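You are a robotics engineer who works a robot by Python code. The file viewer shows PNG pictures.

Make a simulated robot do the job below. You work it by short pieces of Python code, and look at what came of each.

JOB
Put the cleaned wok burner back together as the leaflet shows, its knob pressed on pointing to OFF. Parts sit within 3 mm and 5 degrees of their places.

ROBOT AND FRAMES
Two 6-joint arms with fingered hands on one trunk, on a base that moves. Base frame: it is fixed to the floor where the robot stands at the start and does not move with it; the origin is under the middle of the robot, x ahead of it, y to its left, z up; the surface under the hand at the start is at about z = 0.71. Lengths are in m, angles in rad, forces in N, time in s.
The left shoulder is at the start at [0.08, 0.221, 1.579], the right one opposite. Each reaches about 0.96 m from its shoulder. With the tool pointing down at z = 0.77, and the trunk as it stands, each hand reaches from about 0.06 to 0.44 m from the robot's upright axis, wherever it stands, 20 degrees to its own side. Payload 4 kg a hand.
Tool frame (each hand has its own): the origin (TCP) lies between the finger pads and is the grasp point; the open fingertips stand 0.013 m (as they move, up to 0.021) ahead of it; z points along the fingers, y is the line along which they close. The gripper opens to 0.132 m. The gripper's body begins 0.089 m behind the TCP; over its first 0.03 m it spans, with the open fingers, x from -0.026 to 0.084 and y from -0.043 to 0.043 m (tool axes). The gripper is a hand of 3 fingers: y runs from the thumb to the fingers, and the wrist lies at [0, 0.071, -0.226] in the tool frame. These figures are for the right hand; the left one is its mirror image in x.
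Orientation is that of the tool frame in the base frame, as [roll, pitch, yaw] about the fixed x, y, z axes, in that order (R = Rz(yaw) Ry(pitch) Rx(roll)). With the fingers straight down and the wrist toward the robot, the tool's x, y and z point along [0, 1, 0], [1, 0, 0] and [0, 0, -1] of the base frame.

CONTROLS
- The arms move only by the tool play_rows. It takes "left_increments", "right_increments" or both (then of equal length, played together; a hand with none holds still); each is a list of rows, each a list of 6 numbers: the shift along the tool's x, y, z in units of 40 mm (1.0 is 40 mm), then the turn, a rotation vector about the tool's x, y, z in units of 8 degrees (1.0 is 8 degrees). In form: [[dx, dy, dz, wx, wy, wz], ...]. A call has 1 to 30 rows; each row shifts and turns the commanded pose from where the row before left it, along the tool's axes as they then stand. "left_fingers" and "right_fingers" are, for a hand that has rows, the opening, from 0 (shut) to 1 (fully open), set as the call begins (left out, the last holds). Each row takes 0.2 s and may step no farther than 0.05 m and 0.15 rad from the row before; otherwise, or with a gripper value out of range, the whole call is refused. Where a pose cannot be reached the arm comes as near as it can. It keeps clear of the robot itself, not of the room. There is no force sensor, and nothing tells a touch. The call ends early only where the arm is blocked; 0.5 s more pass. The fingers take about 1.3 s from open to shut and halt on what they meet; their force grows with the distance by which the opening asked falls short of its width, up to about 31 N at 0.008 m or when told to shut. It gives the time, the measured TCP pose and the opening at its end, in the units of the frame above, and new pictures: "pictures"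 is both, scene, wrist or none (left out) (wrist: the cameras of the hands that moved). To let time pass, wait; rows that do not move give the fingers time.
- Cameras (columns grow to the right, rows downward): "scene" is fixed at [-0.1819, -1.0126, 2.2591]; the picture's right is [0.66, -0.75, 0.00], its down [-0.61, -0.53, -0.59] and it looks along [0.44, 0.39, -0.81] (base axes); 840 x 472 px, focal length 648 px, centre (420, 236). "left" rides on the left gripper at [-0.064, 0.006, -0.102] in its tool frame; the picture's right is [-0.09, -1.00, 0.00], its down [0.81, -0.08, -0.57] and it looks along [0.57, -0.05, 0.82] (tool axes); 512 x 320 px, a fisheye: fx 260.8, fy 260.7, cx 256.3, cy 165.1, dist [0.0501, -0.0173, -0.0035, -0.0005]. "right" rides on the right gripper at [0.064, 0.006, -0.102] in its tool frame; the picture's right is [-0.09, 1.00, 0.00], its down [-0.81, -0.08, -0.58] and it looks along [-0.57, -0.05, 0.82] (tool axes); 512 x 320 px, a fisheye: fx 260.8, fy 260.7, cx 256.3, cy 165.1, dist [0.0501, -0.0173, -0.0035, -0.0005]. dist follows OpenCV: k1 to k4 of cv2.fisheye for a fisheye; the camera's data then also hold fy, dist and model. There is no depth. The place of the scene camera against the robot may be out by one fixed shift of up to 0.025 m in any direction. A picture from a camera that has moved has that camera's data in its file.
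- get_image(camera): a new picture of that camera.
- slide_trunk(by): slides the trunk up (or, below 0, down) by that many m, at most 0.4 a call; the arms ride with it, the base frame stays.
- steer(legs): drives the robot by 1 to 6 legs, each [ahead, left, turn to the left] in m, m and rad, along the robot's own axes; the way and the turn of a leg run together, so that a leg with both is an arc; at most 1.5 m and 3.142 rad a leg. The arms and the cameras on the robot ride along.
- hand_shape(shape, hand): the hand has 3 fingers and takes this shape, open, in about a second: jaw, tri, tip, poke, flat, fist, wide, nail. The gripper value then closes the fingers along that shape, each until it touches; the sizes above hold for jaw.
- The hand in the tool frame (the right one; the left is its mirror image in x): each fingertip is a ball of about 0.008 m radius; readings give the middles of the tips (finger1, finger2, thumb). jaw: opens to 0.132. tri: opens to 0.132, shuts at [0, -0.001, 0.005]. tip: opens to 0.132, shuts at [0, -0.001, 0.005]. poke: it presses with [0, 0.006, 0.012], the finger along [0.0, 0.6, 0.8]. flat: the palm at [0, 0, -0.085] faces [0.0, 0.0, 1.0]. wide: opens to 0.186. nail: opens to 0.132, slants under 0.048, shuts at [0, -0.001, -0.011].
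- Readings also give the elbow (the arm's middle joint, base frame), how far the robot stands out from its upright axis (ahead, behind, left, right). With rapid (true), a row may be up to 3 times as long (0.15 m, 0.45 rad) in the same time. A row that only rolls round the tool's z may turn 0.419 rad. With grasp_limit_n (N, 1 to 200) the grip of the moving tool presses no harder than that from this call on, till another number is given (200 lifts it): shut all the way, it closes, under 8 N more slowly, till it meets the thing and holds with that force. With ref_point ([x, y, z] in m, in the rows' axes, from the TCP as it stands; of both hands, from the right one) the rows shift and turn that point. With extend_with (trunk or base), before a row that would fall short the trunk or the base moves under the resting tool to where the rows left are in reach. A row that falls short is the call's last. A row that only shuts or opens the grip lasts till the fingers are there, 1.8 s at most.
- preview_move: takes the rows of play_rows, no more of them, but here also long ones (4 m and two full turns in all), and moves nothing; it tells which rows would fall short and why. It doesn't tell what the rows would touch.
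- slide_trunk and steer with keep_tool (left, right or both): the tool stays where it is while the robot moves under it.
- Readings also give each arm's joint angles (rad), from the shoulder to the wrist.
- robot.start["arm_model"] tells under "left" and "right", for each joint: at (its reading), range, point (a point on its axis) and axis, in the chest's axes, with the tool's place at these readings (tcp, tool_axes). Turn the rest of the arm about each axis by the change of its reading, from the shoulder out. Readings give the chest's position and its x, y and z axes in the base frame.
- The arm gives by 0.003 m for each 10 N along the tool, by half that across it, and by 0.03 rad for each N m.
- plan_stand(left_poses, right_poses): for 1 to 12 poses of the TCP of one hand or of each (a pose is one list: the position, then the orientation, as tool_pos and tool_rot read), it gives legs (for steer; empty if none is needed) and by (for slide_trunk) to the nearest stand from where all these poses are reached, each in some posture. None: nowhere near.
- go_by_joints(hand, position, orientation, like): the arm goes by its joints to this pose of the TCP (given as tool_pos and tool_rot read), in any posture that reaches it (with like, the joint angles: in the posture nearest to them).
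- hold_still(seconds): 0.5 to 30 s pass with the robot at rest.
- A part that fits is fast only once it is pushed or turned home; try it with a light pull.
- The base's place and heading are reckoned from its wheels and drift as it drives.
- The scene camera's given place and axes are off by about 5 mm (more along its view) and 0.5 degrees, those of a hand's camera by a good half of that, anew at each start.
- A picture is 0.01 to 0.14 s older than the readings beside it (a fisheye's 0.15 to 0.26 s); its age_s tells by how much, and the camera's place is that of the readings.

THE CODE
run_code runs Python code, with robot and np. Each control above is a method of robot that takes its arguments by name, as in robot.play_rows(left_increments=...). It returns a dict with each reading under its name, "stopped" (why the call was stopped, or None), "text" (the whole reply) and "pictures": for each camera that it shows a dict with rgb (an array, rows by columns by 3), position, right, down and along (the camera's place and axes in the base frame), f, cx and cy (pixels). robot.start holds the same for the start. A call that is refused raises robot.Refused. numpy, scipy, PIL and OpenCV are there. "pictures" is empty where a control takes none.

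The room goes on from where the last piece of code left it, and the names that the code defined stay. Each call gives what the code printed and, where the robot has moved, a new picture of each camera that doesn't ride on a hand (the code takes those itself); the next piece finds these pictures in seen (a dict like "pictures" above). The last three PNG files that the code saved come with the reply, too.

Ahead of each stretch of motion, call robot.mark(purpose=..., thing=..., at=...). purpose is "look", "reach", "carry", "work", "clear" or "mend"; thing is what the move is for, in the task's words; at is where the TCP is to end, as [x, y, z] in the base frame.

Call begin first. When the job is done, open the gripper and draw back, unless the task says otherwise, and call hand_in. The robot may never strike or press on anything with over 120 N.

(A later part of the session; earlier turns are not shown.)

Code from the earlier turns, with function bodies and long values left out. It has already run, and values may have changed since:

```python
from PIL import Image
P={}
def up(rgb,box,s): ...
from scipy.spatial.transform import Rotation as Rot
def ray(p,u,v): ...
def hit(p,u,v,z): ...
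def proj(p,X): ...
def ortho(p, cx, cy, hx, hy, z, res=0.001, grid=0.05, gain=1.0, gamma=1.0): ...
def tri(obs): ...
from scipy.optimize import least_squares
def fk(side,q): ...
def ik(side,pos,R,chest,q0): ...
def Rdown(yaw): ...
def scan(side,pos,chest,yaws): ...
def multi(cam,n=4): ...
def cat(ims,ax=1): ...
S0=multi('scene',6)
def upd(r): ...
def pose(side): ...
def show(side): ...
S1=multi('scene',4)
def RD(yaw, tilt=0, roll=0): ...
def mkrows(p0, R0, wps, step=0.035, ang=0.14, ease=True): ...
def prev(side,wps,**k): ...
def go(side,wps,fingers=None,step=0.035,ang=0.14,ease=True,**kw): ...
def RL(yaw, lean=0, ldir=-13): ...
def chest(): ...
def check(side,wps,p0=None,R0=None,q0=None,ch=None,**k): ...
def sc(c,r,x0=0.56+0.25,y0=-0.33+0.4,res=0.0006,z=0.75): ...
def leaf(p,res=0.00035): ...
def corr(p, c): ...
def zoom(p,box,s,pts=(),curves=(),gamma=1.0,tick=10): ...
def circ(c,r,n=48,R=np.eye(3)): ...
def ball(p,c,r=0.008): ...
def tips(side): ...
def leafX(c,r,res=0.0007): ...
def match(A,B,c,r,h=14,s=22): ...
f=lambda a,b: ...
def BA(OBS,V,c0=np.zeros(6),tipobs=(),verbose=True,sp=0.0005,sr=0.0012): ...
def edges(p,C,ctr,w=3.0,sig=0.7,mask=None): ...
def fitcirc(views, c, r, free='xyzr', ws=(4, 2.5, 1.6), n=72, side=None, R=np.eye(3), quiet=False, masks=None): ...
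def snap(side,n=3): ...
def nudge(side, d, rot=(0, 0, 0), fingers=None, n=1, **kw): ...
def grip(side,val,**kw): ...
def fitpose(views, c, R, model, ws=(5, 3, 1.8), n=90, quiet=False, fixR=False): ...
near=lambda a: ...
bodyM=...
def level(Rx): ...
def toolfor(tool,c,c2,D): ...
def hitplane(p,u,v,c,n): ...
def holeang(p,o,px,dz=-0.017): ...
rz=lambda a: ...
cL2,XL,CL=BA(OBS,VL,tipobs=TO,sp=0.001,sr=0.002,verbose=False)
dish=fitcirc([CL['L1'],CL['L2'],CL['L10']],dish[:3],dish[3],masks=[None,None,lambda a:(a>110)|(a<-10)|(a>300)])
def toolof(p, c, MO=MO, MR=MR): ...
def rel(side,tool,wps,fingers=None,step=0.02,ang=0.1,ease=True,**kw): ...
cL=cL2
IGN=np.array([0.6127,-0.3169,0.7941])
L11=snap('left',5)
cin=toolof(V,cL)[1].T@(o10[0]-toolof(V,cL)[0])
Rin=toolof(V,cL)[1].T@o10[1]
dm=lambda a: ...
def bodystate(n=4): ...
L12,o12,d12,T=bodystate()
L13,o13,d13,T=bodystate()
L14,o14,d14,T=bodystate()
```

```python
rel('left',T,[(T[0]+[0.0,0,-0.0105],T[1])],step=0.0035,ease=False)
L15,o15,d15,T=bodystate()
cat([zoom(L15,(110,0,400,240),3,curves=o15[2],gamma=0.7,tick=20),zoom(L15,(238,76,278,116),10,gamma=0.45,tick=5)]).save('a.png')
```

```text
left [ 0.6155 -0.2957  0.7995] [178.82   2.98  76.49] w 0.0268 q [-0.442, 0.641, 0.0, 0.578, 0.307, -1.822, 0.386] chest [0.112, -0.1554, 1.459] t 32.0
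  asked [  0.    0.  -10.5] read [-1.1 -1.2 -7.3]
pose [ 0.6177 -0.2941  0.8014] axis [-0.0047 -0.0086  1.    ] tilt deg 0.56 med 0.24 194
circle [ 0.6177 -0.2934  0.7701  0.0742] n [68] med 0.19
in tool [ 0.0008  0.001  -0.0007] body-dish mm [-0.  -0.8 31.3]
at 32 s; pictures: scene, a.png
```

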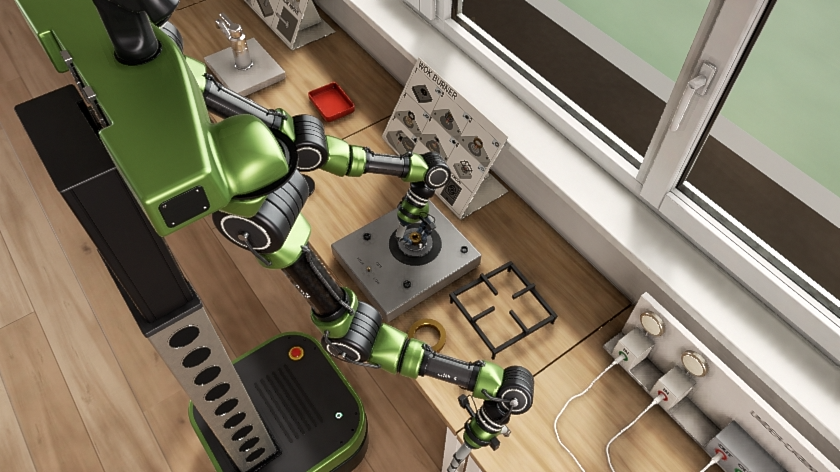

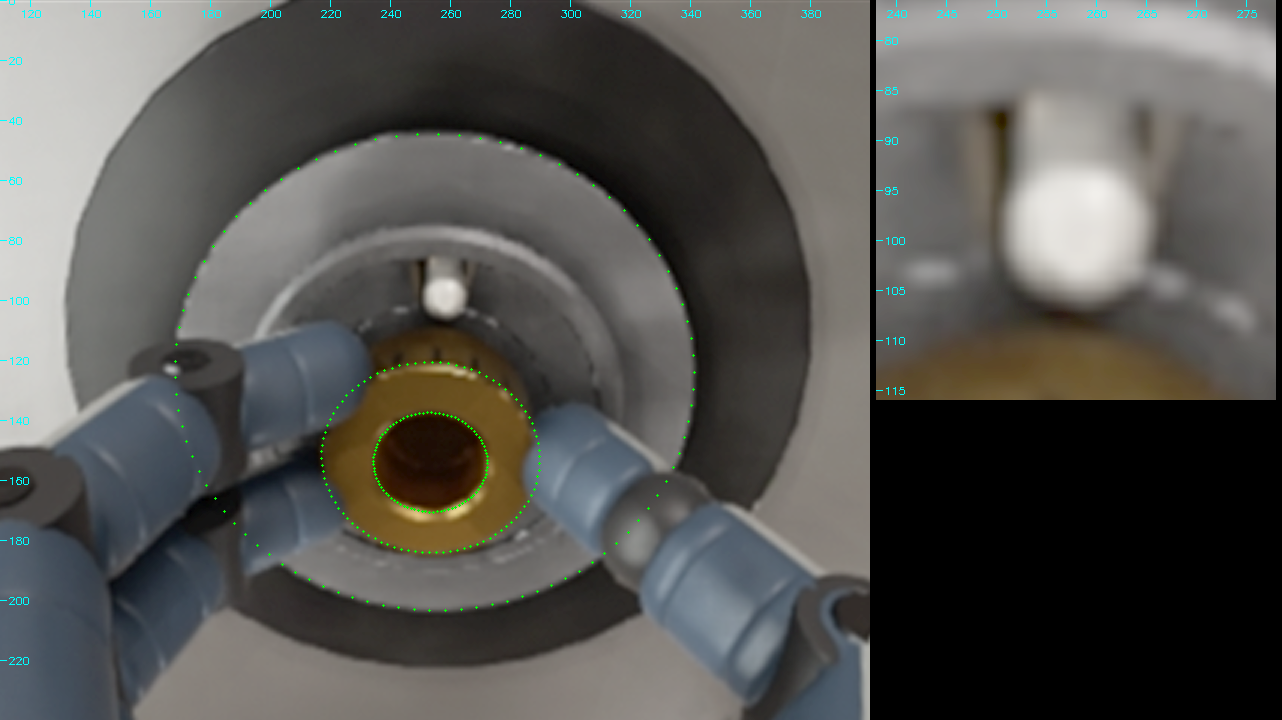

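```python
def pnp(p,pairs,sp=0.02,sr=0.012,s=0.5):
    def res(c): q=corr(p,c); return np.r_[np.concatenate([(proj(q,X)-uv)/s for X,uv in pairs]),c[:3]/sp,c[3:]/sr]
    o=least_squares(res,np.zeros(6),loss='soft_l1',x_scale=0.001); print('pnp',(o.x*1e3).round(1),'res',(o.fun[:-6]*s).round(1)); return o.x
pairs=[(XL['hobRL'],sc(436,74)),(XL['hobFL'],sc(315,599)),(XL['sockRL'],sc(481,129)),(XL['sockFL'],sc(407,450)),(XL['jet'],sc(596,313)),(XL['ign'],sc(629,317)),(XL['spin'],sc(539,578)),(XL['crown'],sc(238,168)),(XL['cap'],sc(80,100)),(dish[:3],sc(610,331))]
cS=pnp(S1,pairs); S1c=corr(S1,cS); S0c=corr(S0,cS)
S3=corr(multi('scene',4),cS)
br0=hit(S1c,*sc(970,655),0.728); print('brass',br0)
bk0=hit(S0c,298,186,0.722); print('black',bk0)
bk=fitcirc([S0c,CL['L1']],bk0,0.05,free='xyr',side='far')
print('knob',hit(S0c,465.5,381,0.722))
for n,(c,r) in dict(RL=(1015,118),RR=(1337,213),FL=(921,433),FR=(1237,527)).items(): print(n,hit(S1c,*sc(c,r),0.75))
for n,(c,r) in dict(sRR=(804,202),sFR=(731,522)).items(): print(n,hit(S1c,*sc(c,r),0.775))
cat([ortho(S3,0.52,-0.56,0.24,0.2,0.725,0.0005,0.05,gamma=0.7),ortho(S0c,0.55,0.15,0.1,0.1,0.722,0.0005,0.05,gamma=0.7)]).save('a.png')
```

```text
pnp [-18.6 -12.7  -6.6   1.8  10.8  -5.9] res [-0.6 -0.3 -0.7  0.  -0.1 -0.1 -0.1  0.2 -0.4 -0.1  0.5 -0.   0.   0.4
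  0.4  0.1  1.1  0.2  0.1 -0.5]
brass [ 0.4394 -0.495   0.728 ]
black [0.5631 0.147  0.722 ]
circle [0.5663 0.1489 0.722  0.0493] n [42, 42] med 0.3
knob [ 0.4056 -0.652   0.722 ]
RL [ 0.7577 -0.5288  0.75  ]
RR [ 0.7004 -0.724   0.75  ]
FL [ 0.5655 -0.4722  0.75  ]
FR [ 0.5087 -0.6635  0.75  ]
sRR [ 0.6913 -0.411   0.775 ]
sFR [ 0.4996 -0.368   0.775 ]
at 32 s; pictures: a.png
```

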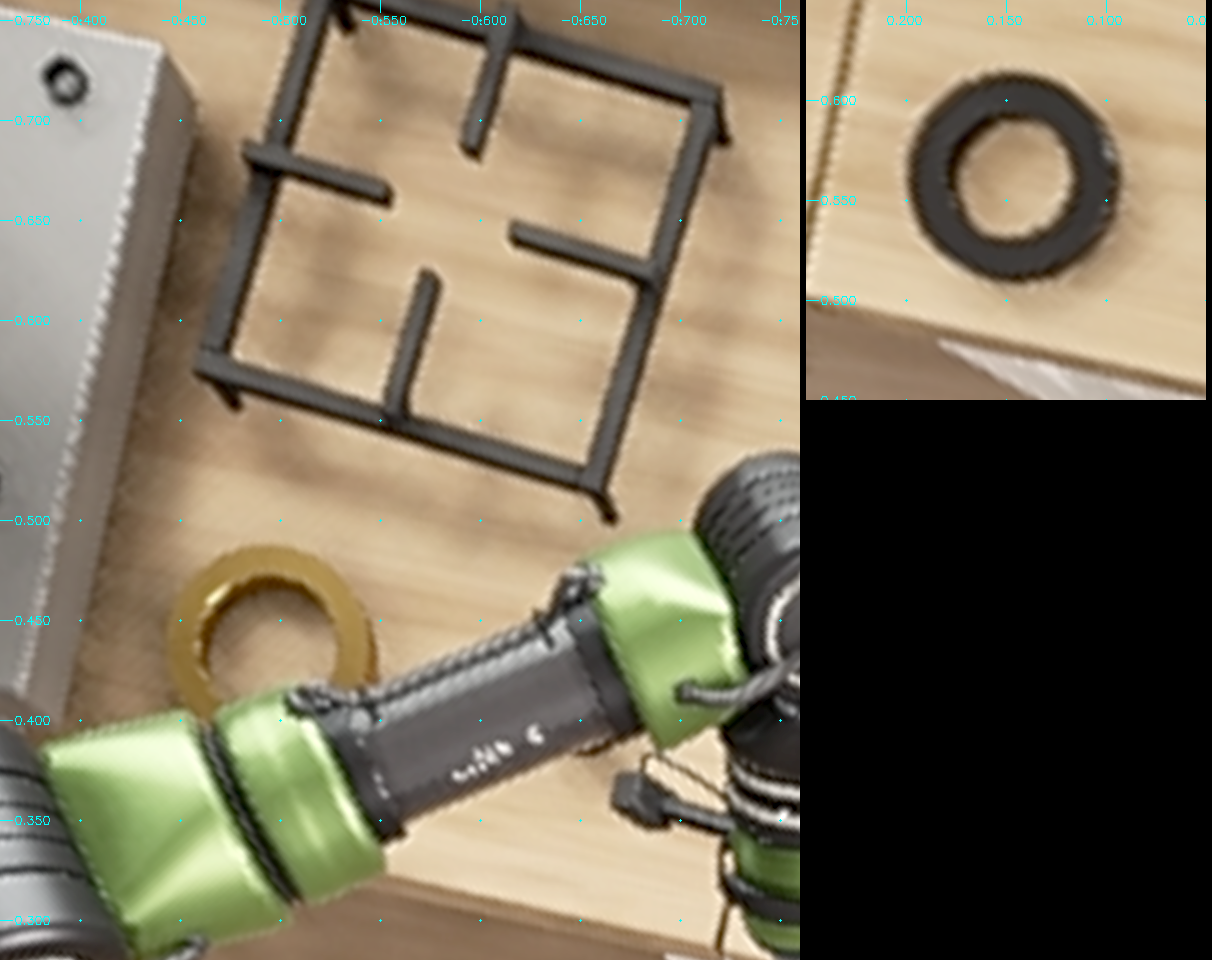

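```python
def mkrows_n(p0,R0,wps,n,step=0.035,ang=0.14):
    lo,hi=0.05,1.0
    rows=mkrows(p0,R0,wps,step,ang)
    if len(rows)>=n: return rows
    for _ in range(30):
        m=(lo+hi)/2; rows=mkrows(p0,R0,wps,step*m,ang*m)
        if len(rows)==n: return rows
        if len(rows)>n: lo=m
        else: hi=m
    rows=mkrows(p0,R0,wps,step*hi,ang*hi); return rows+[[0.]*6]*(n-len(rows))
def both(wl,wr,fl=None,fr=None,step=0.035,ang=0.14,dry=False,preL=0,preR=0,**kw):
    Z=[[0.]*6]
    n=max(len(mkrows(*pose('left'),wl,step,ang))+preL,len(mkrows(*pose('right'),wr,step,ang))+preR)
    a=dict(left_increments=Z*preL+mkrows_n(*pose('left'),wl,n-preL,step,ang),right_increments=Z*preR+mkrows_n(*pose('right'),wr,n-preR,step,ang))
    t=robot.preview_move(**a)['text']; print(n,t)
    if dry or 'short' in t: return False
    if fl is not None: a['left_fingers']=float(fl)
    if fr is not None: a['right_fingers']=float(fr)
    upd(robot.play_rows(**a,**kw))
    for s_,w in (('left',wl),('right',wr)):
        show(s_); print('  err mm',((pose(s_)[0]-np.array(w[-1][0]))*1e3).round(1))
    return True
p,R=pose('left')
wl=[(np.array([0.622,-0.29,0.825]),R),((0.662,-0.262,0.833),RD(62,-3)),((0.69,-0.2,0.835),RD(25)),((0.66,-0.04,0.84),RD(-15)),((0.565,0.148,0.80),RD(-40))]
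wr=[((0.385,-0.585,0.83),RD(175))]
check('left',wl); check('right',wr+[((0.44,-0.495,0.79),RD(212)),((0.44,-0.495,0.725),RD(212)),((0.44,-0.495,0.82),RD(212)),((0.618,-0.293,0.83),RD(212)),((0.618,-0.293,0.79),RD(212))])
both(wl,wr,dry=True)
```

```text
20 0.12 0.08 0.11 0.11 0.09 0.08 0.08 0.09 0.07 0.10 0.16 0.24 0.33 0.42 0.51 0.61 0.71 0.83 0.82 0.73 | q [ 0.39 -0.23  0.    1.74 -0.52 -1.   -2.27]
32 0.11 0.14 0.18 0.22 0.27 0.32 0.36 0.41 0.46 0.51 0.57 0.62 0.67 0.73 0.75 0.77 0.80 0.85 0.90 0.91 0.88 0.76 0.74 0.78 0.74 0.70 0.66 0.63 0.62 0.61 0.66 0.70 | q [-0.55  0.27  0.    1.14 -0.7  -1.3  -1.64]
20 every row is in reach
left fingertips at the last pose, as now bent (base frame): [[0.544, 0.142, 0.791], [0.562, 0.125, 0.79], [0.579, 0.165, 0.791]]
right fingertips at the last pose, as now bent (base frame): [[0.38, -0.51, 0.826], [0.404, -0.512, 0.826], [0.379, -0.659, 0.827]]
at 32 s; pictures: scene
```

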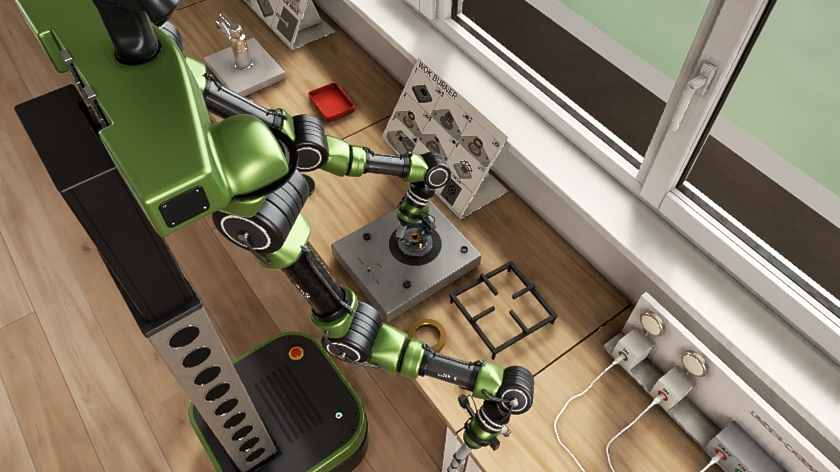

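```python
robot.mark(purpose='clear',thing='burner body',at=[0.662,-0.262,0.833])
nudge('left',[0,0,0.0035])
grip('left',0.42)
L16=snap('left'); 
o16=fitpose([L16],o15[0],o15[1],bodyM); d16=fitcirc([L16],dish[:3],dish[3],free='xyz',masks=[dm],n=144); print('body-dish',(o16[0]-d16[:3])*1e3)
p,R=pose('left'); wl[0]=(p+[0.004,0.004,0.026],R)
robot.mark(purpose='reach',thing='brass ring',at=[0.44,-0.495,0.725])
both(wl,wr,fl=1.0,fr=1.0)
cR=np.zeros(6)
L17=snap('left'); R2=snap('right',4)
up(R2['rgb'],(0,0,512,320),2.5).save('a.png'); up(L17['rgb'],(0,0,512,320),2.5).save('b.png')
```

```text
left [ 0.6156 -0.2957  0.7999] [178.82   2.98  76.49] w 0.0268 q [-0.442, 0.63, 0.0, 0.6, 0.309, -1.834, 0.389] chest [0.1132, -0.155, 1.4602] t 32.7
  moved mm [0.1 0.  0.4]
left [ 0.615  -0.2952  0.7998] [178.82   2.98  76.49] w 0.0555 q [-0.442, 0.63, 0.0, 0.597, 0.307, -1.829, 0.387] chest [0.1134, -0.155, 1.4603] t 34.1
  tips [[-0.012, 0.0357, 0.0052], [0.012, 0.0354, 0.0048], [-0.0002, -0.0368, 0.0036]]
pose [ 0.6174 -0.2933  0.8025] axis [-0.0057 -0.009   0.9999] tilt deg 0.61 med 0.22 195
circle [ 0.6176 -0.2927  0.771   0.0742] n [62] med 0.2
body-dish [-0.2418 -0.5329 31.4493]
20 every row is in reach
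left fingertips at the last pose, as now bent (base frame): [[0.534, 0.13, 0.793], [0.553, 0.114, 0.794], [0.59, 0.177, 0.795]]
right fingertips at the last pose, as now bent (base frame): [[0.379, -0.509, 0.826], [0.403, -0.511, 0.826], [0.378, -0.659, 0.827]]
left [0.5658 0.1474 0.8002] [-179.91   -0.63  -39.99] w 0.1313 q [0.389, -0.244, 0.0, 1.747, -0.51, -0.99, -2.267] chest [0.1122, -0.1534, 1.4585] t 39.6
  err mm [ 0.8 -0.6  0.2]
right [ 0.3841 -0.5843  0.8293] [179.68  -0.06 174.81] w 0.1318 q [0.26, -0.269, 0.0, 1.861, -0.653, -1.344, -1.887] chest [0.1122, -0.1534, 1.4585] t 39.6
  err mm [-0.9  0.7 -0.7]
at 40 s; pictures: scene, a.png, b.png
```

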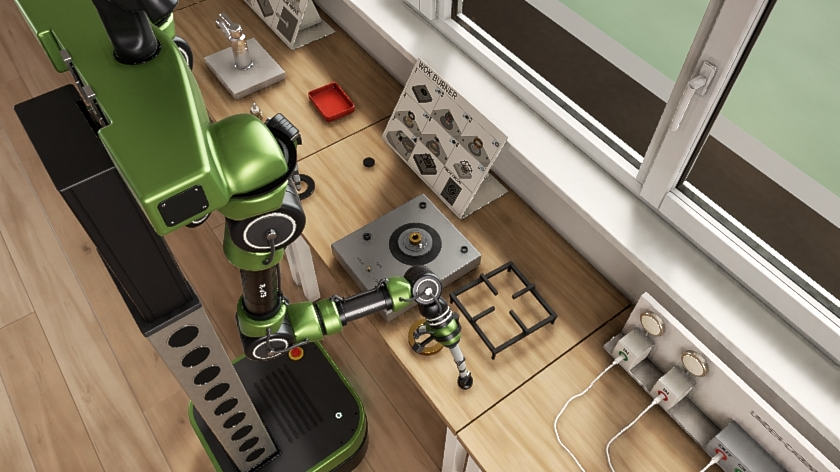

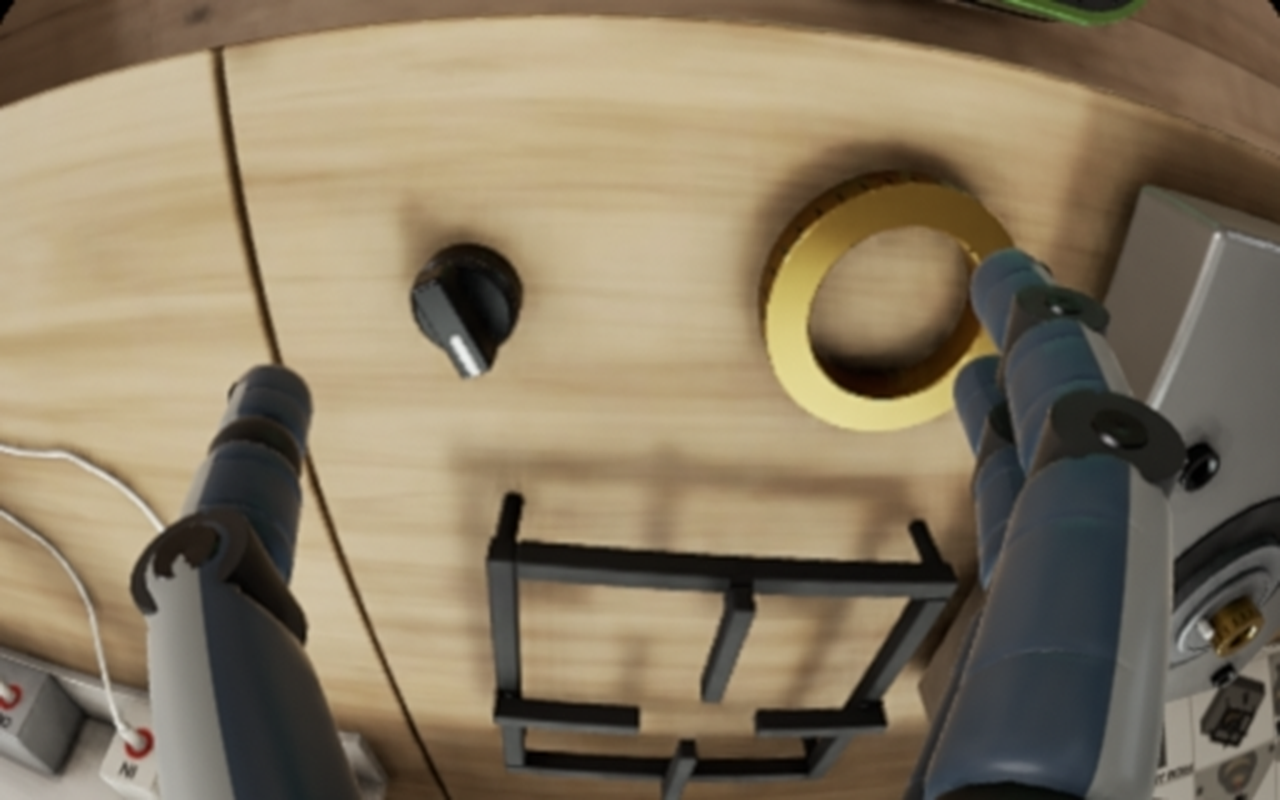

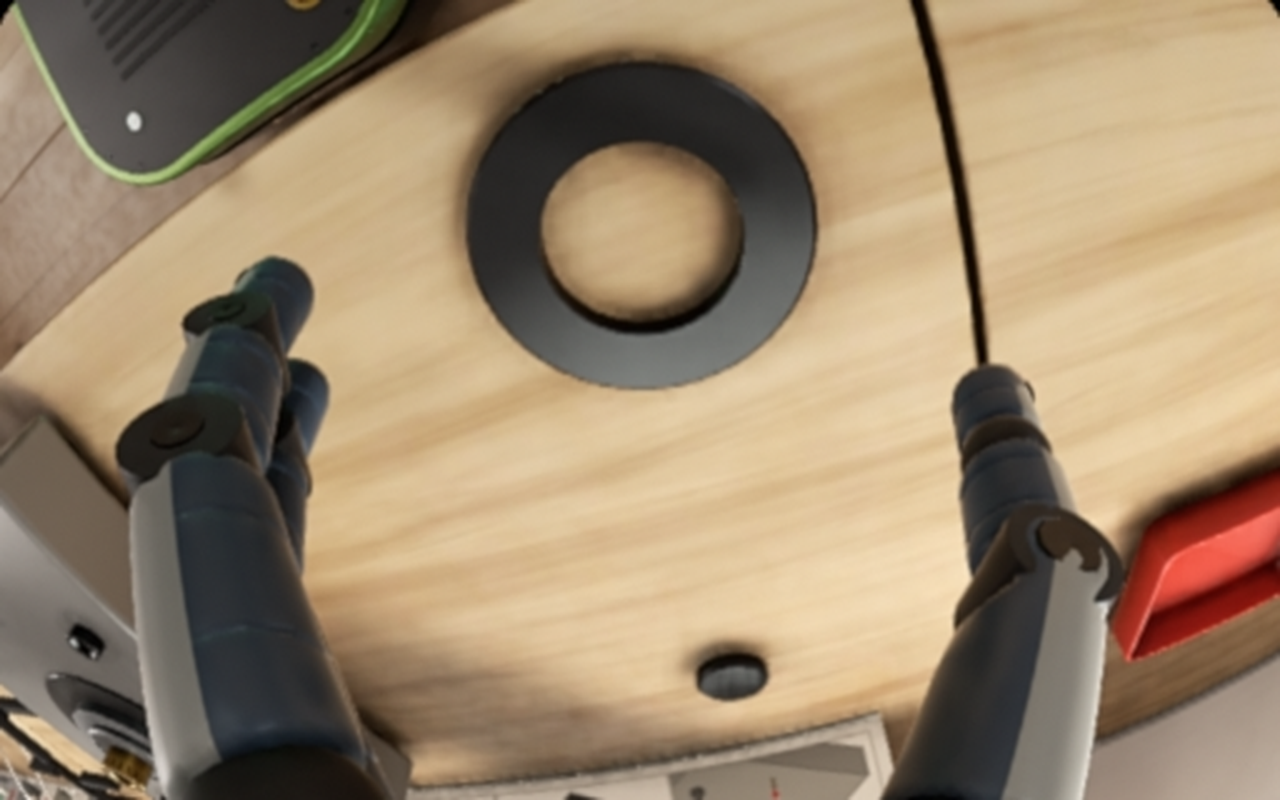

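```python
print(hit(R2,*f(895,305),0.728))
go('right',[((0.44,-0.495,0.79),RD(212))])
R3=snap('right',4)
zoom(R3,(0,0,512,320),2.6,curves=[ball(R3,t) for t in R3['tips']],pts=[XL['spin'],XL['sockFL'],XL['hobFL'],o16[0],IGN,XL['sockRL']],gamma=0.8,tick=20).save('a.png')
zoom(R2,(290,50,420,185),8,gamma=0.7).save('b.png')
zoom(R3,(170,10,345,180),6,gamma=0.7).save('c.png')
```

```text
[ 0.4329 -0.4993  0.728 ]
right [ 0.4386 -0.4946  0.7918] [-179.56   -0.29 -147.94] w 0.1318 q [-0.038, -0.295, 0.0, 1.765, -0.595, -1.038, -2.114] chest [0.1122, -0.1533, 1.4585] t 41.4
  err mm [-1.4  0.4  1.8] deg [-0.52  0.01  0.06]
at 41 s; pictures: scene, a.png, b.png, c.png
```

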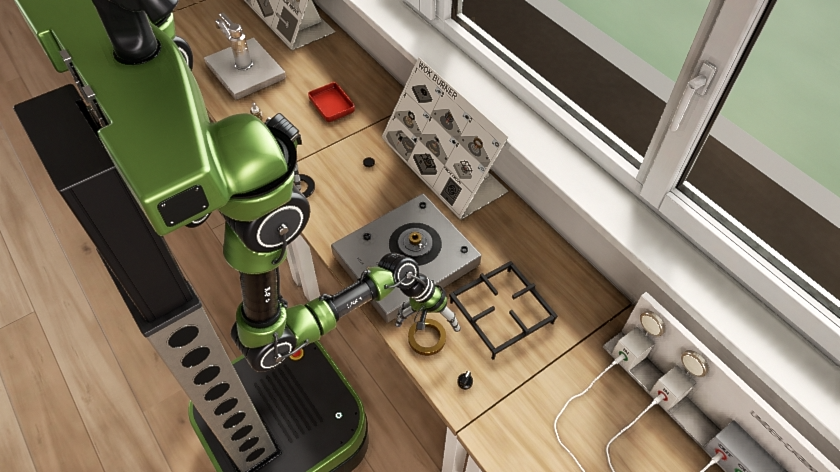

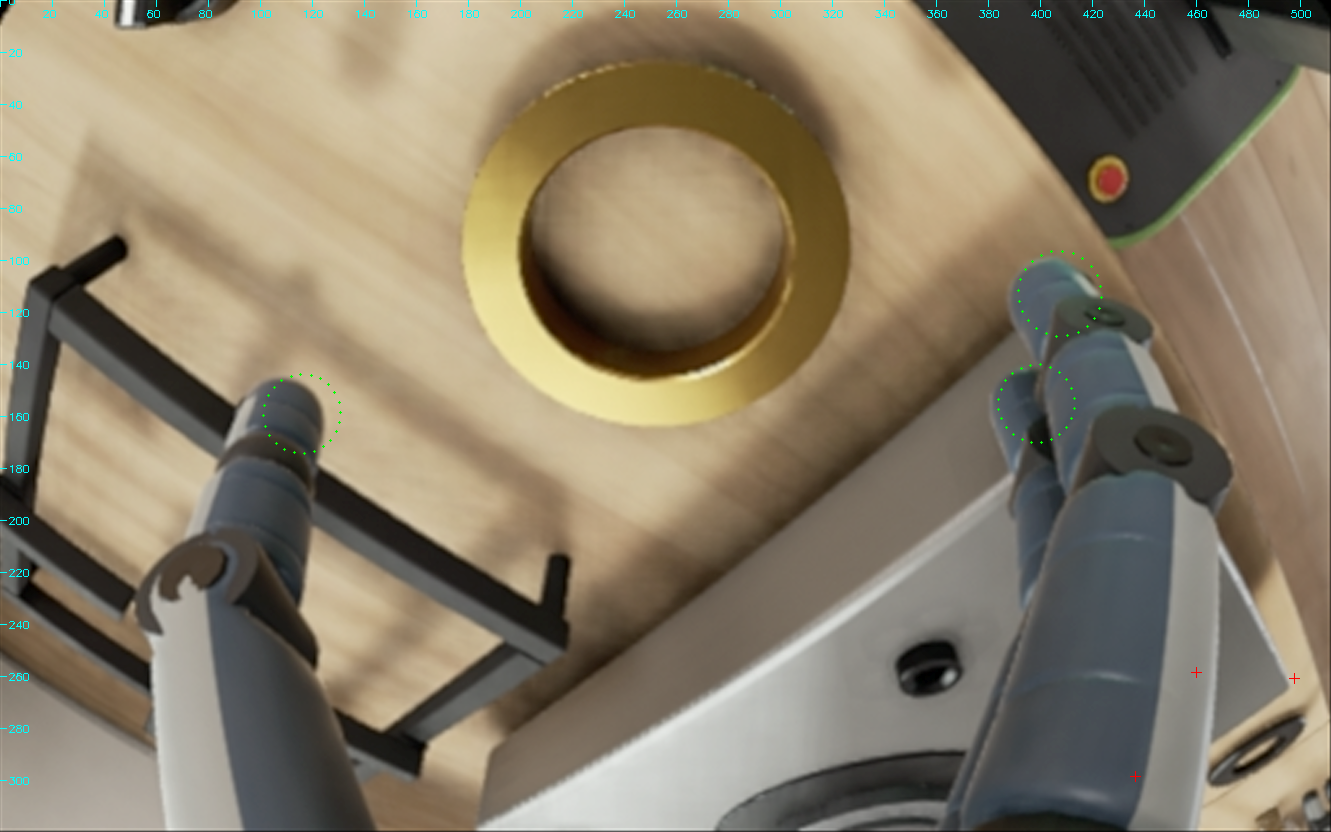

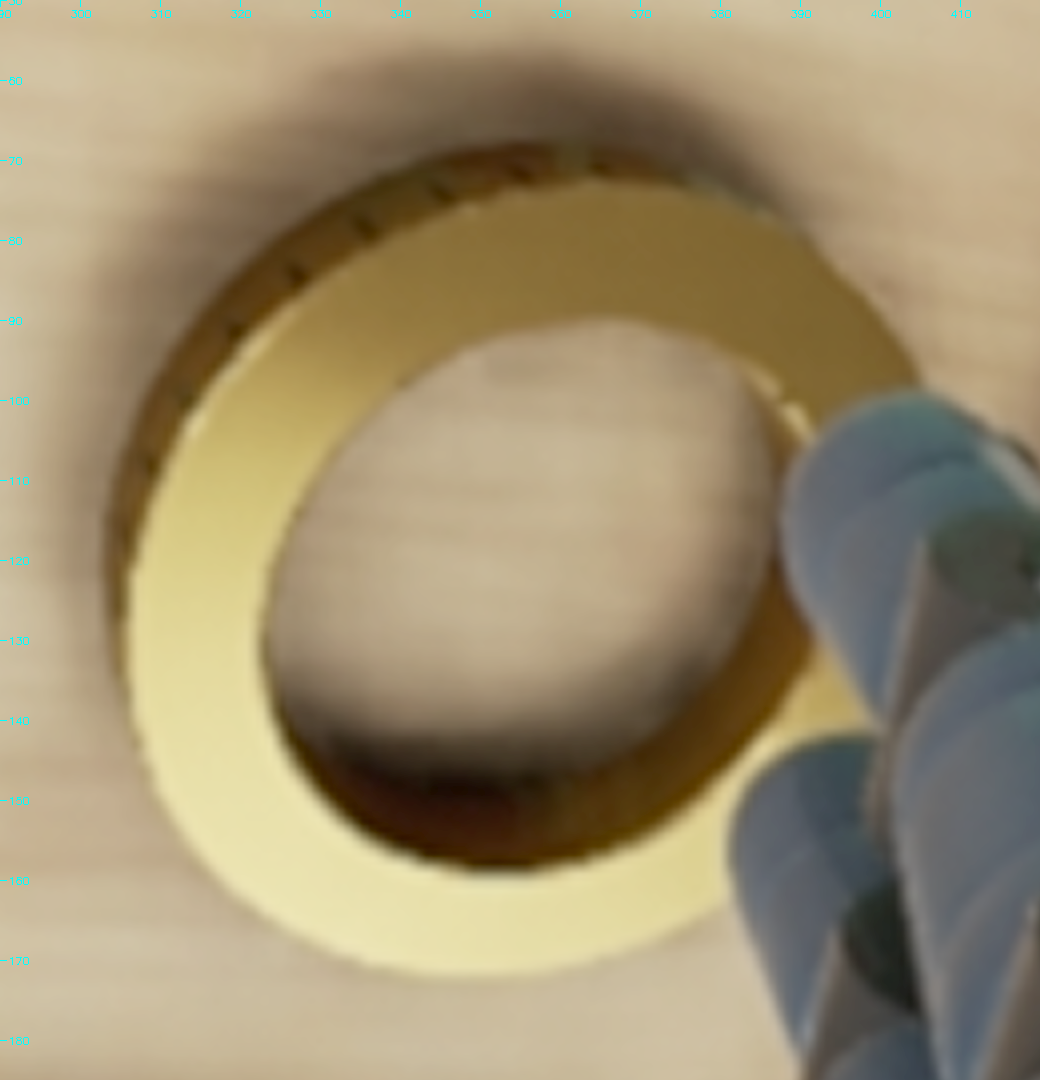

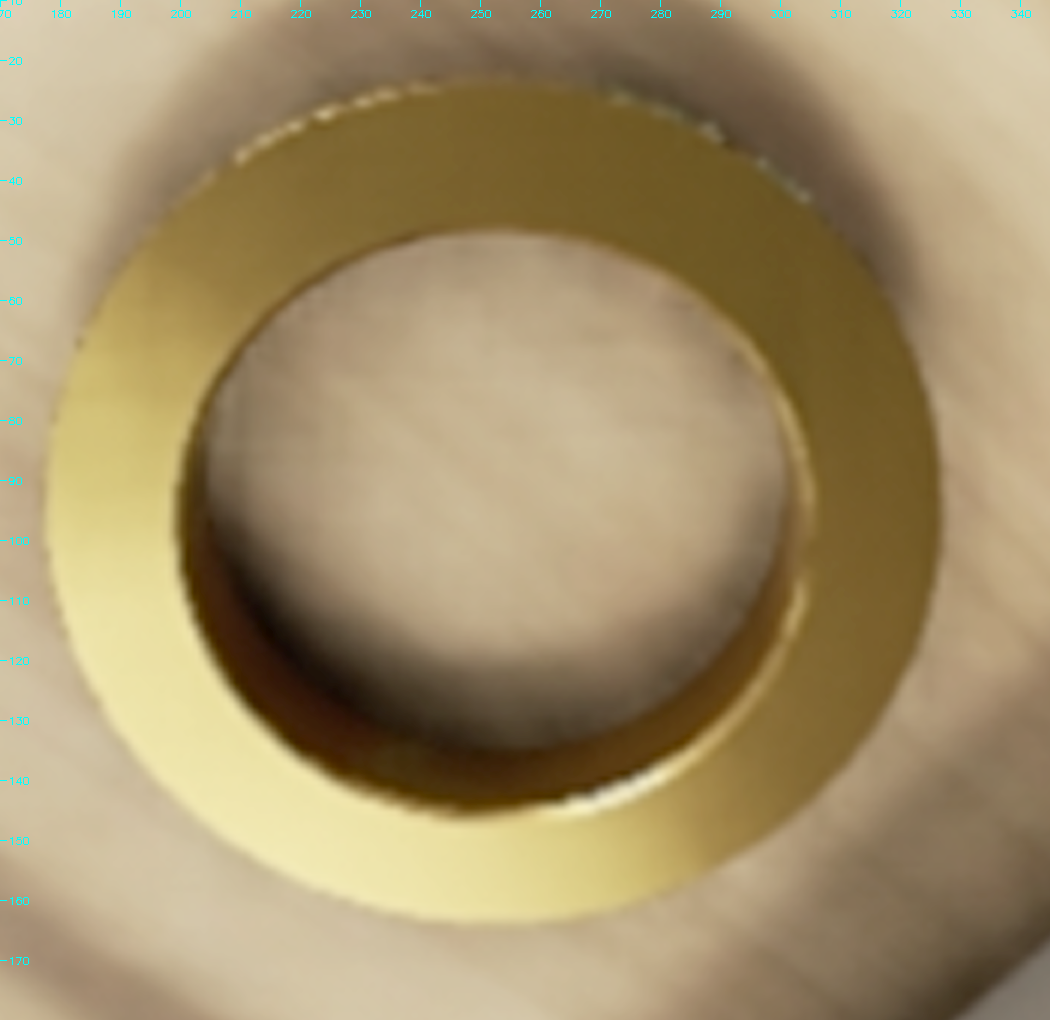

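```python
cat([zoom(R2,(185,190,275,320),6,gamma=0.55),zoom(R2,(275,200,400,320),6,gamma=0.55)]).save('a.png')
cat([zoom(R3,(0,80,70,250),5,gamma=0.55),zoom(R3,(135,200,235,310),7,gamma=0.55)]).save('b.png')
cat([cat([zoom(R2,(462,165,512,290),6,gamma=0.6),zoom(R3,(335,235,380,280),8,gamma=0.6),zoom(R3,(460,245,512,310),8,gamma=0.6)])]).save('c.png')
```

```text
at 41 s; pictures: a.png, b.png, c.png
```

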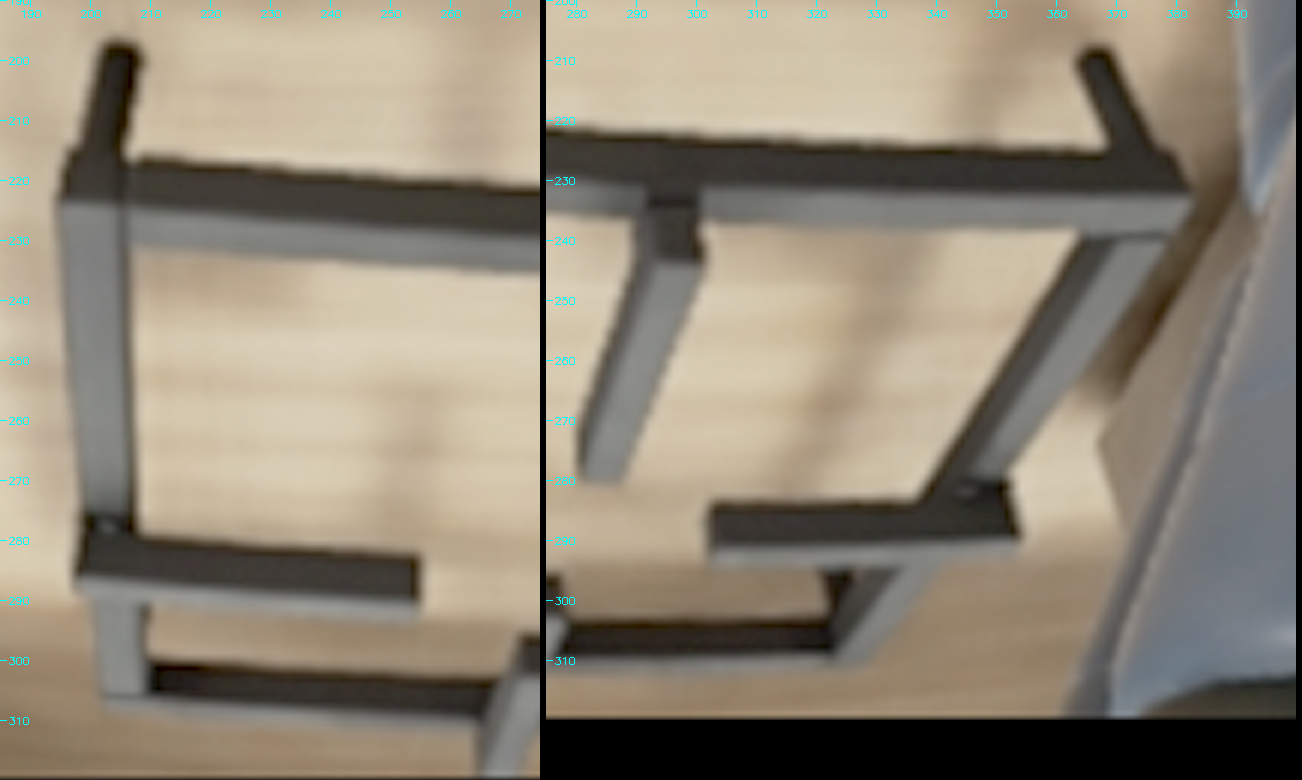

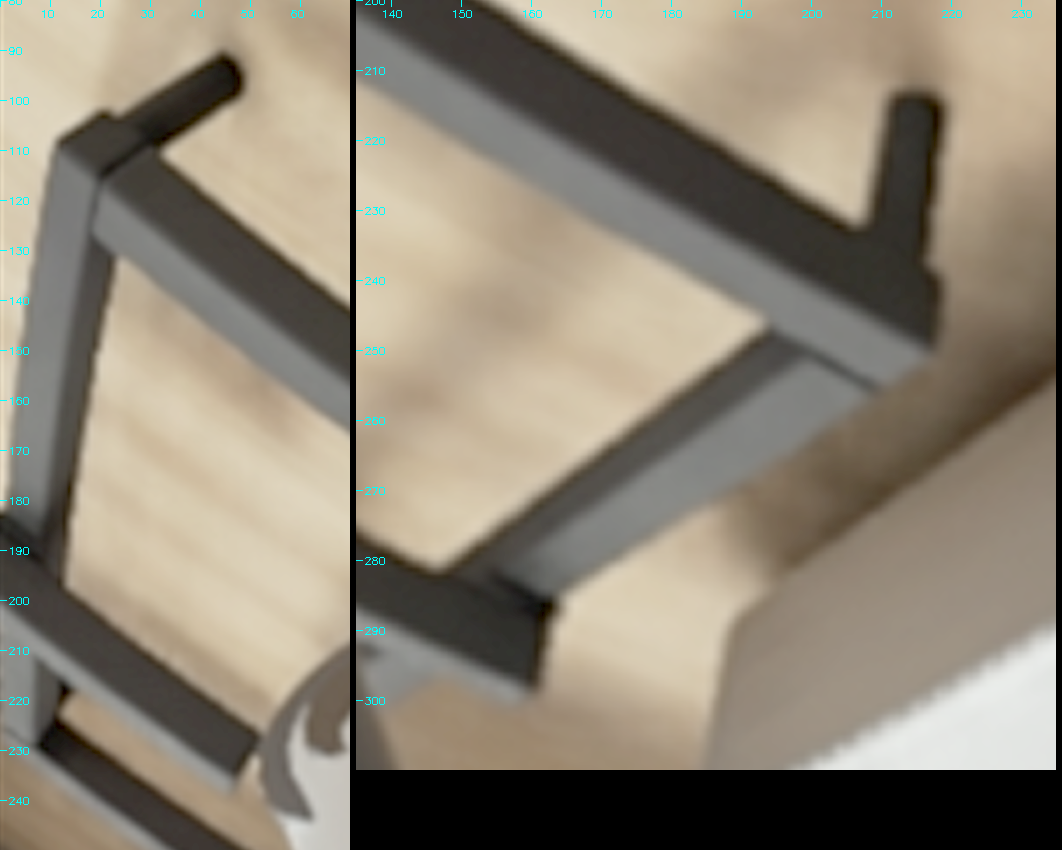

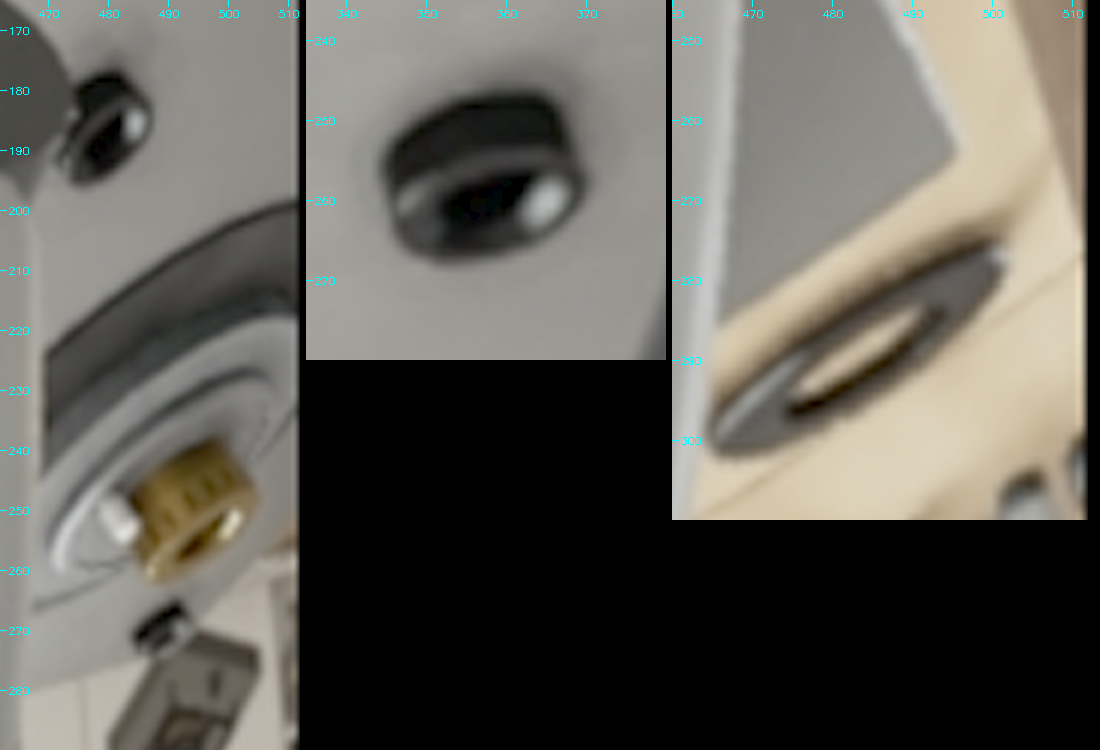

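```python
Lm=dict(L17); Lm['rgb']=np.ascontiguousarray(L17['rgb'][:,::-1])
cat([cat([zoom(Lm,(372,90,432,175),5.5,gamma=0.7,tick=5),zoom(Lm,(85,135,145,185),5.5,gamma=0.7,tick=5)]),cat([zoom(R3,(372,90,432,175),5.5,gamma=0.7,tick=5),zoom(R3,(85,135,145,185),5.5,gamma=0.7,tick=5)])],0).resize((1000,1420),Image.LANCZOS).save('a.png')
T=toolof(L17,cL)
for t in [(-0.012,0.074,0.005),(0.012,0.074,0.005),(0,-0.075,0.004)]:
    b=proj(L17,ball(L17,T[0]+T[1]@np.array(t))); print('left mirrored: u',511-b[:,0].max(),511-b[:,0].min(),'top',b[:,1].min())
for q in (R2,R3):
    p,R=q['tool']; w=q['raw']; print(R.T@(w['position']-p),np.degrees(Rot.from_matrix(R.T@np.stack([w['right'],w['down'],w['along']],1)).as_euler('xyz')).round(2))
for s_ in ('left','right'):
    w=P[s_]; p=np.array(robot.start[s_+'_tool_pos']); R=Rot.from_euler('xyz',robot.start[s_+'_tool_rot']).as_matrix(); print(R.T@(w['position']-p),np.degrees(Rot.from_matrix(R.T@np.stack([w['right'],w['down'],w['along']],1)).as_euler('xyz')).round(2))
```

```text
left mirrored: u 387.73410111201065 419.3208700737498 top 99.99148979367924
left mirrored: u 380.2369403670955 409.3172605718521 top 141.92692833325503
left mirrored: u 101.59654884216752 130.4829991113528 top 145.31004743006545
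[ 0.0629  0.0068 -0.1031] [-35.09  -0.11  95.28]
[ 0.0629  0.0044 -0.1013] [-35.11   0.07  95.32]
[-0.0629  0.0058 -0.1005] [-35.17   0.1  -95.35]
[ 0.0638  0.0067 -0.1008] [-35.13   0.01  95.31]
at 41 s; pictures: a.png
```

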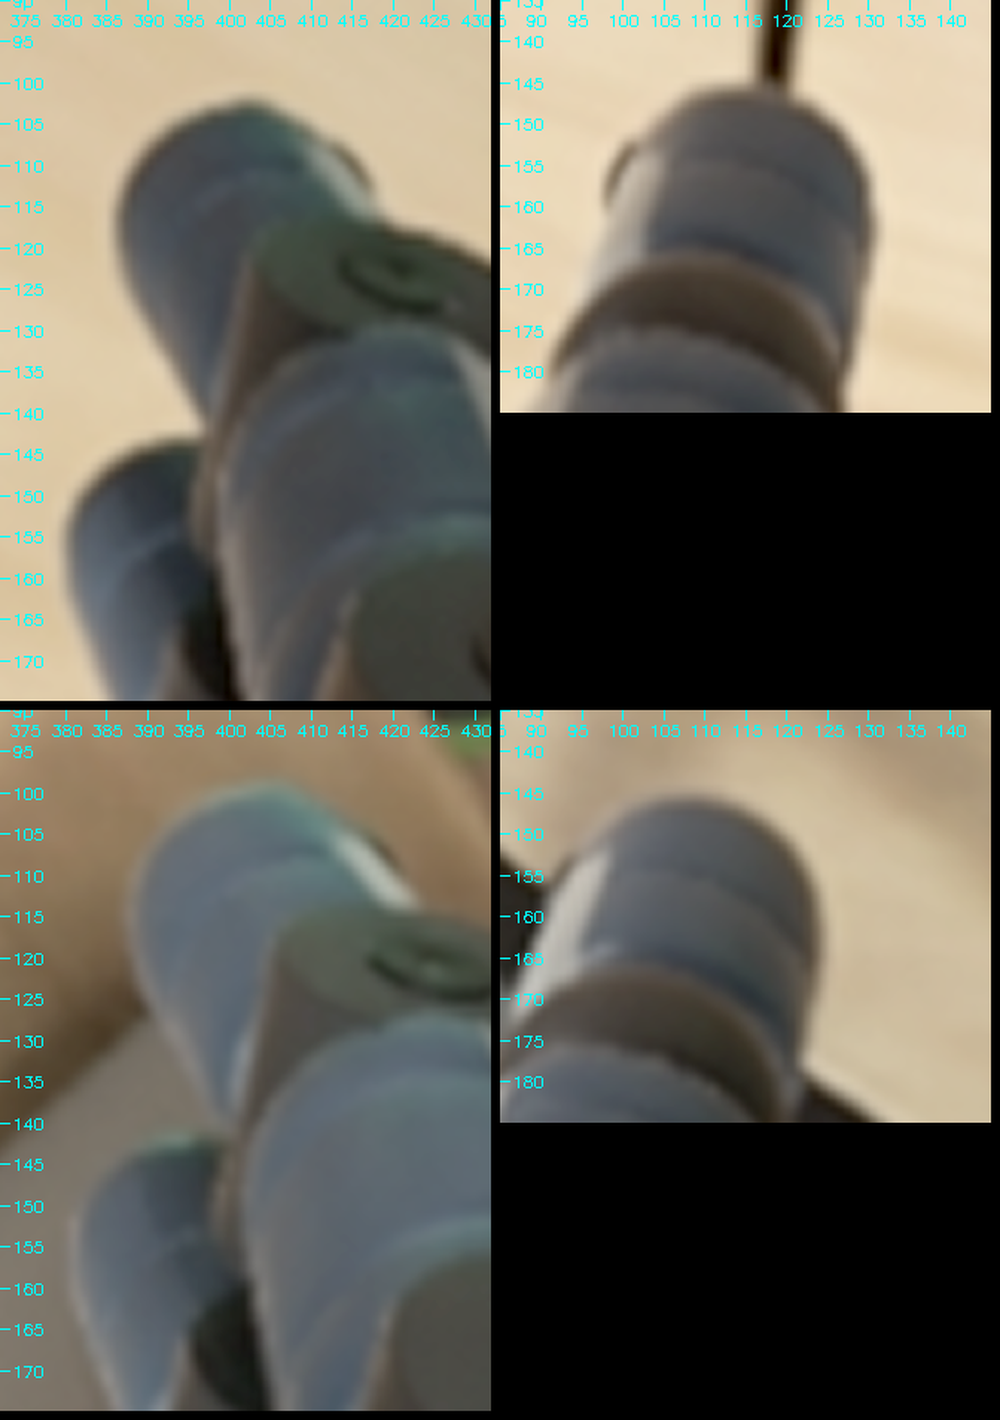

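```python
MO_R=np.array([0.0640,0.0059,-0.1016]); MR_R=Rot.from_euler('xyz',[-35.1,0,95.3],degrees=True).as_matrix()
def toolR(p,c=None): return toolof(p,cR if c is None else c,MO_R,MR_R)
TL_=toolof(L17,cL); TR_=toolof(R3['raw'],np.zeros(6),MO_R,MR_R); TOR=[]
for t,off in [((0.012,0.074,0.005),(1.5,-3.4)),((-0.012,0.074,0.005),(0.8,-1.3)),((0,-0.075,0.004),(-6.4,-0.2))]:
    uv=proj(L17,TL_[0]+TL_[1]@(np.array(t)*[-1,1,1])); uv=np.array([511-uv[0],uv[1]])+off
    TOR+= [(R3['raw'],TR_[0]+TR_[1]@np.array(t),uv)]*4
VR=dict(R2=R2['raw'],R3=R3['raw'])
OR=dict(gFR=[('R2',194.8,224.0),('R3',11.4,108.6)],gFL=[('R2',382.5,232.2),('R3',217.9,250)],fFR=[('R2',205.3,198.7),('R3',45.6,95.2)],fFL=[('R2',366.5,209.7),('R3',215.1,215.1)],
 barR=[('R2',254.8,290.2),('R3',47.2,235.6)],barL=[('R2',354.2,289.5),('R3',161,298.6)],sockFR=[('R2',479.3,188.3),('R3',357.8,261)])
bk=fitcirc([L17,CL['L1']],[0.566,0.149,0.72],0.05,side='far'); bki=fitcirc([L17],bk[:3],0.03,free='xyr',side='near')
CROWN=np.array([0.6177,-0.2933,0.8015])
KN=[(R2['raw'],CROWN,np.array([495.7,255])),(R2['raw'],IGN,np.array([482.7,253.3])),(R2['raw'],XL['sockRL'],np.array([489.7,271.2])),(R3['raw'],np.array([0.4615,-0.1172,0.768]),np.array([495.9,264.4])),(R3['raw'],bk[:3],np.array([483.7,289.6]))]
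cR,XR,CR=BA(OR,VR,tipobs=TOR+KN,sp=0.0008,sr=0.002)
print([ (proj(corr(p,cR),X)-uv).round(1) for p,X,uv in TOR[::4]+KN])
Vs=[CR['R2'],CR['R3']]
nf=lambda a:(a>110)|(a<40)
bo=fitcirc(Vs,[0.435,-0.497,0.728],0.049,side='far',ws=(8,4,2)); bi=fitcirc(Vs,bo[:3],0.034,side='near',ws=(8,4,2))
bb=fitcirc(Vs,[*bo[:2],0.712],bi[3],free='z',side='far',ws=(4,2)); bb2=fitcirc(Vs[:1],[*bo[:2],0.712],bo[3],free='z',side='near',ws=(3,2))
cv=[circ(x[:3],x[3]) for x in (bo,bi,bb,bb2)]
cat([zoom(Vs[0],(290,50,420,185),4.5,curves=cv,gamma=0.7),zoom(Vs[1],(170,10,345,180),4,curves=cv,gamma=0.7)]).save('a.png')
```

```text
circle [0.5684 0.1474 0.7205 0.0523] n [42, 42] med 0.2
circle [0.5683 0.1474 0.7205 0.0301] n [42] med 0.24
mount mm [1.61 0.43 2.99] deg [-0.01  0.26  0.04] sd [0.6  0.5  0.45 3.63 3.18 2.14]
gFR [ 0.5089 -0.6676  0.7516] [('R2', [0.0, -0.3]), ('R3', [-0.1, 0.2])]
gFL [ 0.5675 -0.4665  0.752 ] [('R2', [0.0, 0.0]), ('R3', [0.0, -0.0])]
fFR [ 0.5146 -0.6644  0.7085] [('R2', [-0.1, 0.5]), ('R3', [0.2, -0.3])]
fFL [ 0.5633 -0.4753  0.7163] [('R2', [0.0, -0.1]), ('R3', [-0.1, 0.1])]
barR [ 0.6306 -0.6276  0.7666] [('R2', [-0.0, -0.0]), ('R3', [-0.0, 0.0])]
barL [ 0.671  -0.4947  0.7662] [('R2', [-0.0, -0.0]), ('R3', [-0.0, 0.0])]
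sockFR [ 0.5068 -0.3639  0.7723] [('R2', [0.1, 0.0]), ('R3', [-0.0, -0.1])]
dv [[ 0.1  0.1 -0.1 -0.3  0.3 -0. ]
 [-0.  -0.2  0.1  0.3 -0.   0.2]]
[array([-0.4,  0.5]), array([ 0.2, -0.1]), array([-0. , -0.3]), array([ 1.2, -1.1]), array([ 1.5, -0.9]), array([ 0.6, -1.4]), array([-0.7,  0.7]), array([-0.8,  1.5])]
circle [ 0.4409 -0.4957  0.7278  0.0502] n [36, 42] med 0.22
circle [ 0.4413 -0.4947  0.7263  0.0355] n [41, 42] med 0.27
circle [ 0.4409 -0.4957  0.7092  0.0355] n [42, 42] med 0.76
circle [ 0.4409 -0.4957  0.7095  0.0502] n [37] med 0.59
at 41 s; pictures: a.png
```

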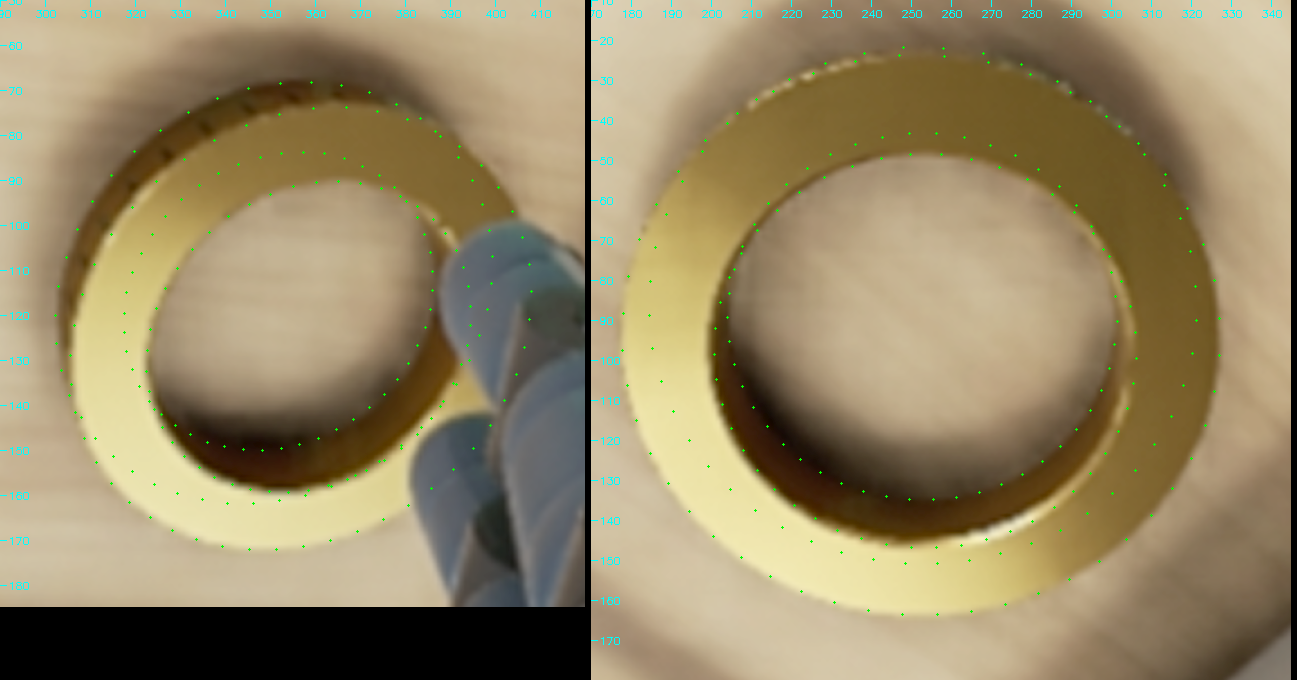

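```python
Rg=RD(212); Pg=np.array([0.441,-0.4953,0.7208])-Rg@np.array([0,0.0003,0.005])
robot.mark(purpose='reach',thing='brass ring',at=list(Pg))
T=toolR(CR['R3'])
rel('right',T,[(Pg+[0,0,0.02],Rg),(Pg,Rg)],fingers=0.92,step=0.018)
R4=snap('right'); T=toolR(R4)
def sect(c,w): return lambda a:np.abs((a-c+180)%360-180)<w
brassM=[(0,0.0502,lambda a:sect(0,65)(a)|sect(180,65)(a)),(0,0.0356,sect(0,100))]
Rr0=rz(212)
o=fitpose([R4],[0.441,-0.4953,0.7275],Rr0,brassM,fixR=True); print('in tool',T[1].T@(o[0]-T[0]))
zoom(R4,(100,20,420,260),4,curves=o[2],gamma=0.7,tick=20).save('a.png')
```

```text
right [ 0.4412 -0.4947  0.7251] [-179.79   -0.06 -147.82] w 0.121 q [-0.033, -0.237, 0.0, 1.515, -0.667, -0.876, -1.983] chest [0.1122, -0.1533, 1.4585] t 42.8
  asked [  0.9  -0.3 -65.6] read [  2.6  -0.1 -66.7]
pose [ 0.4412 -0.4953  0.7277] axis [0. 0. 1.] tilt deg 0.0 med 0.27 117
in tool [ 0.0011  0.0002 -0.0026]
at 43 s; pictures: scene, a.png
```

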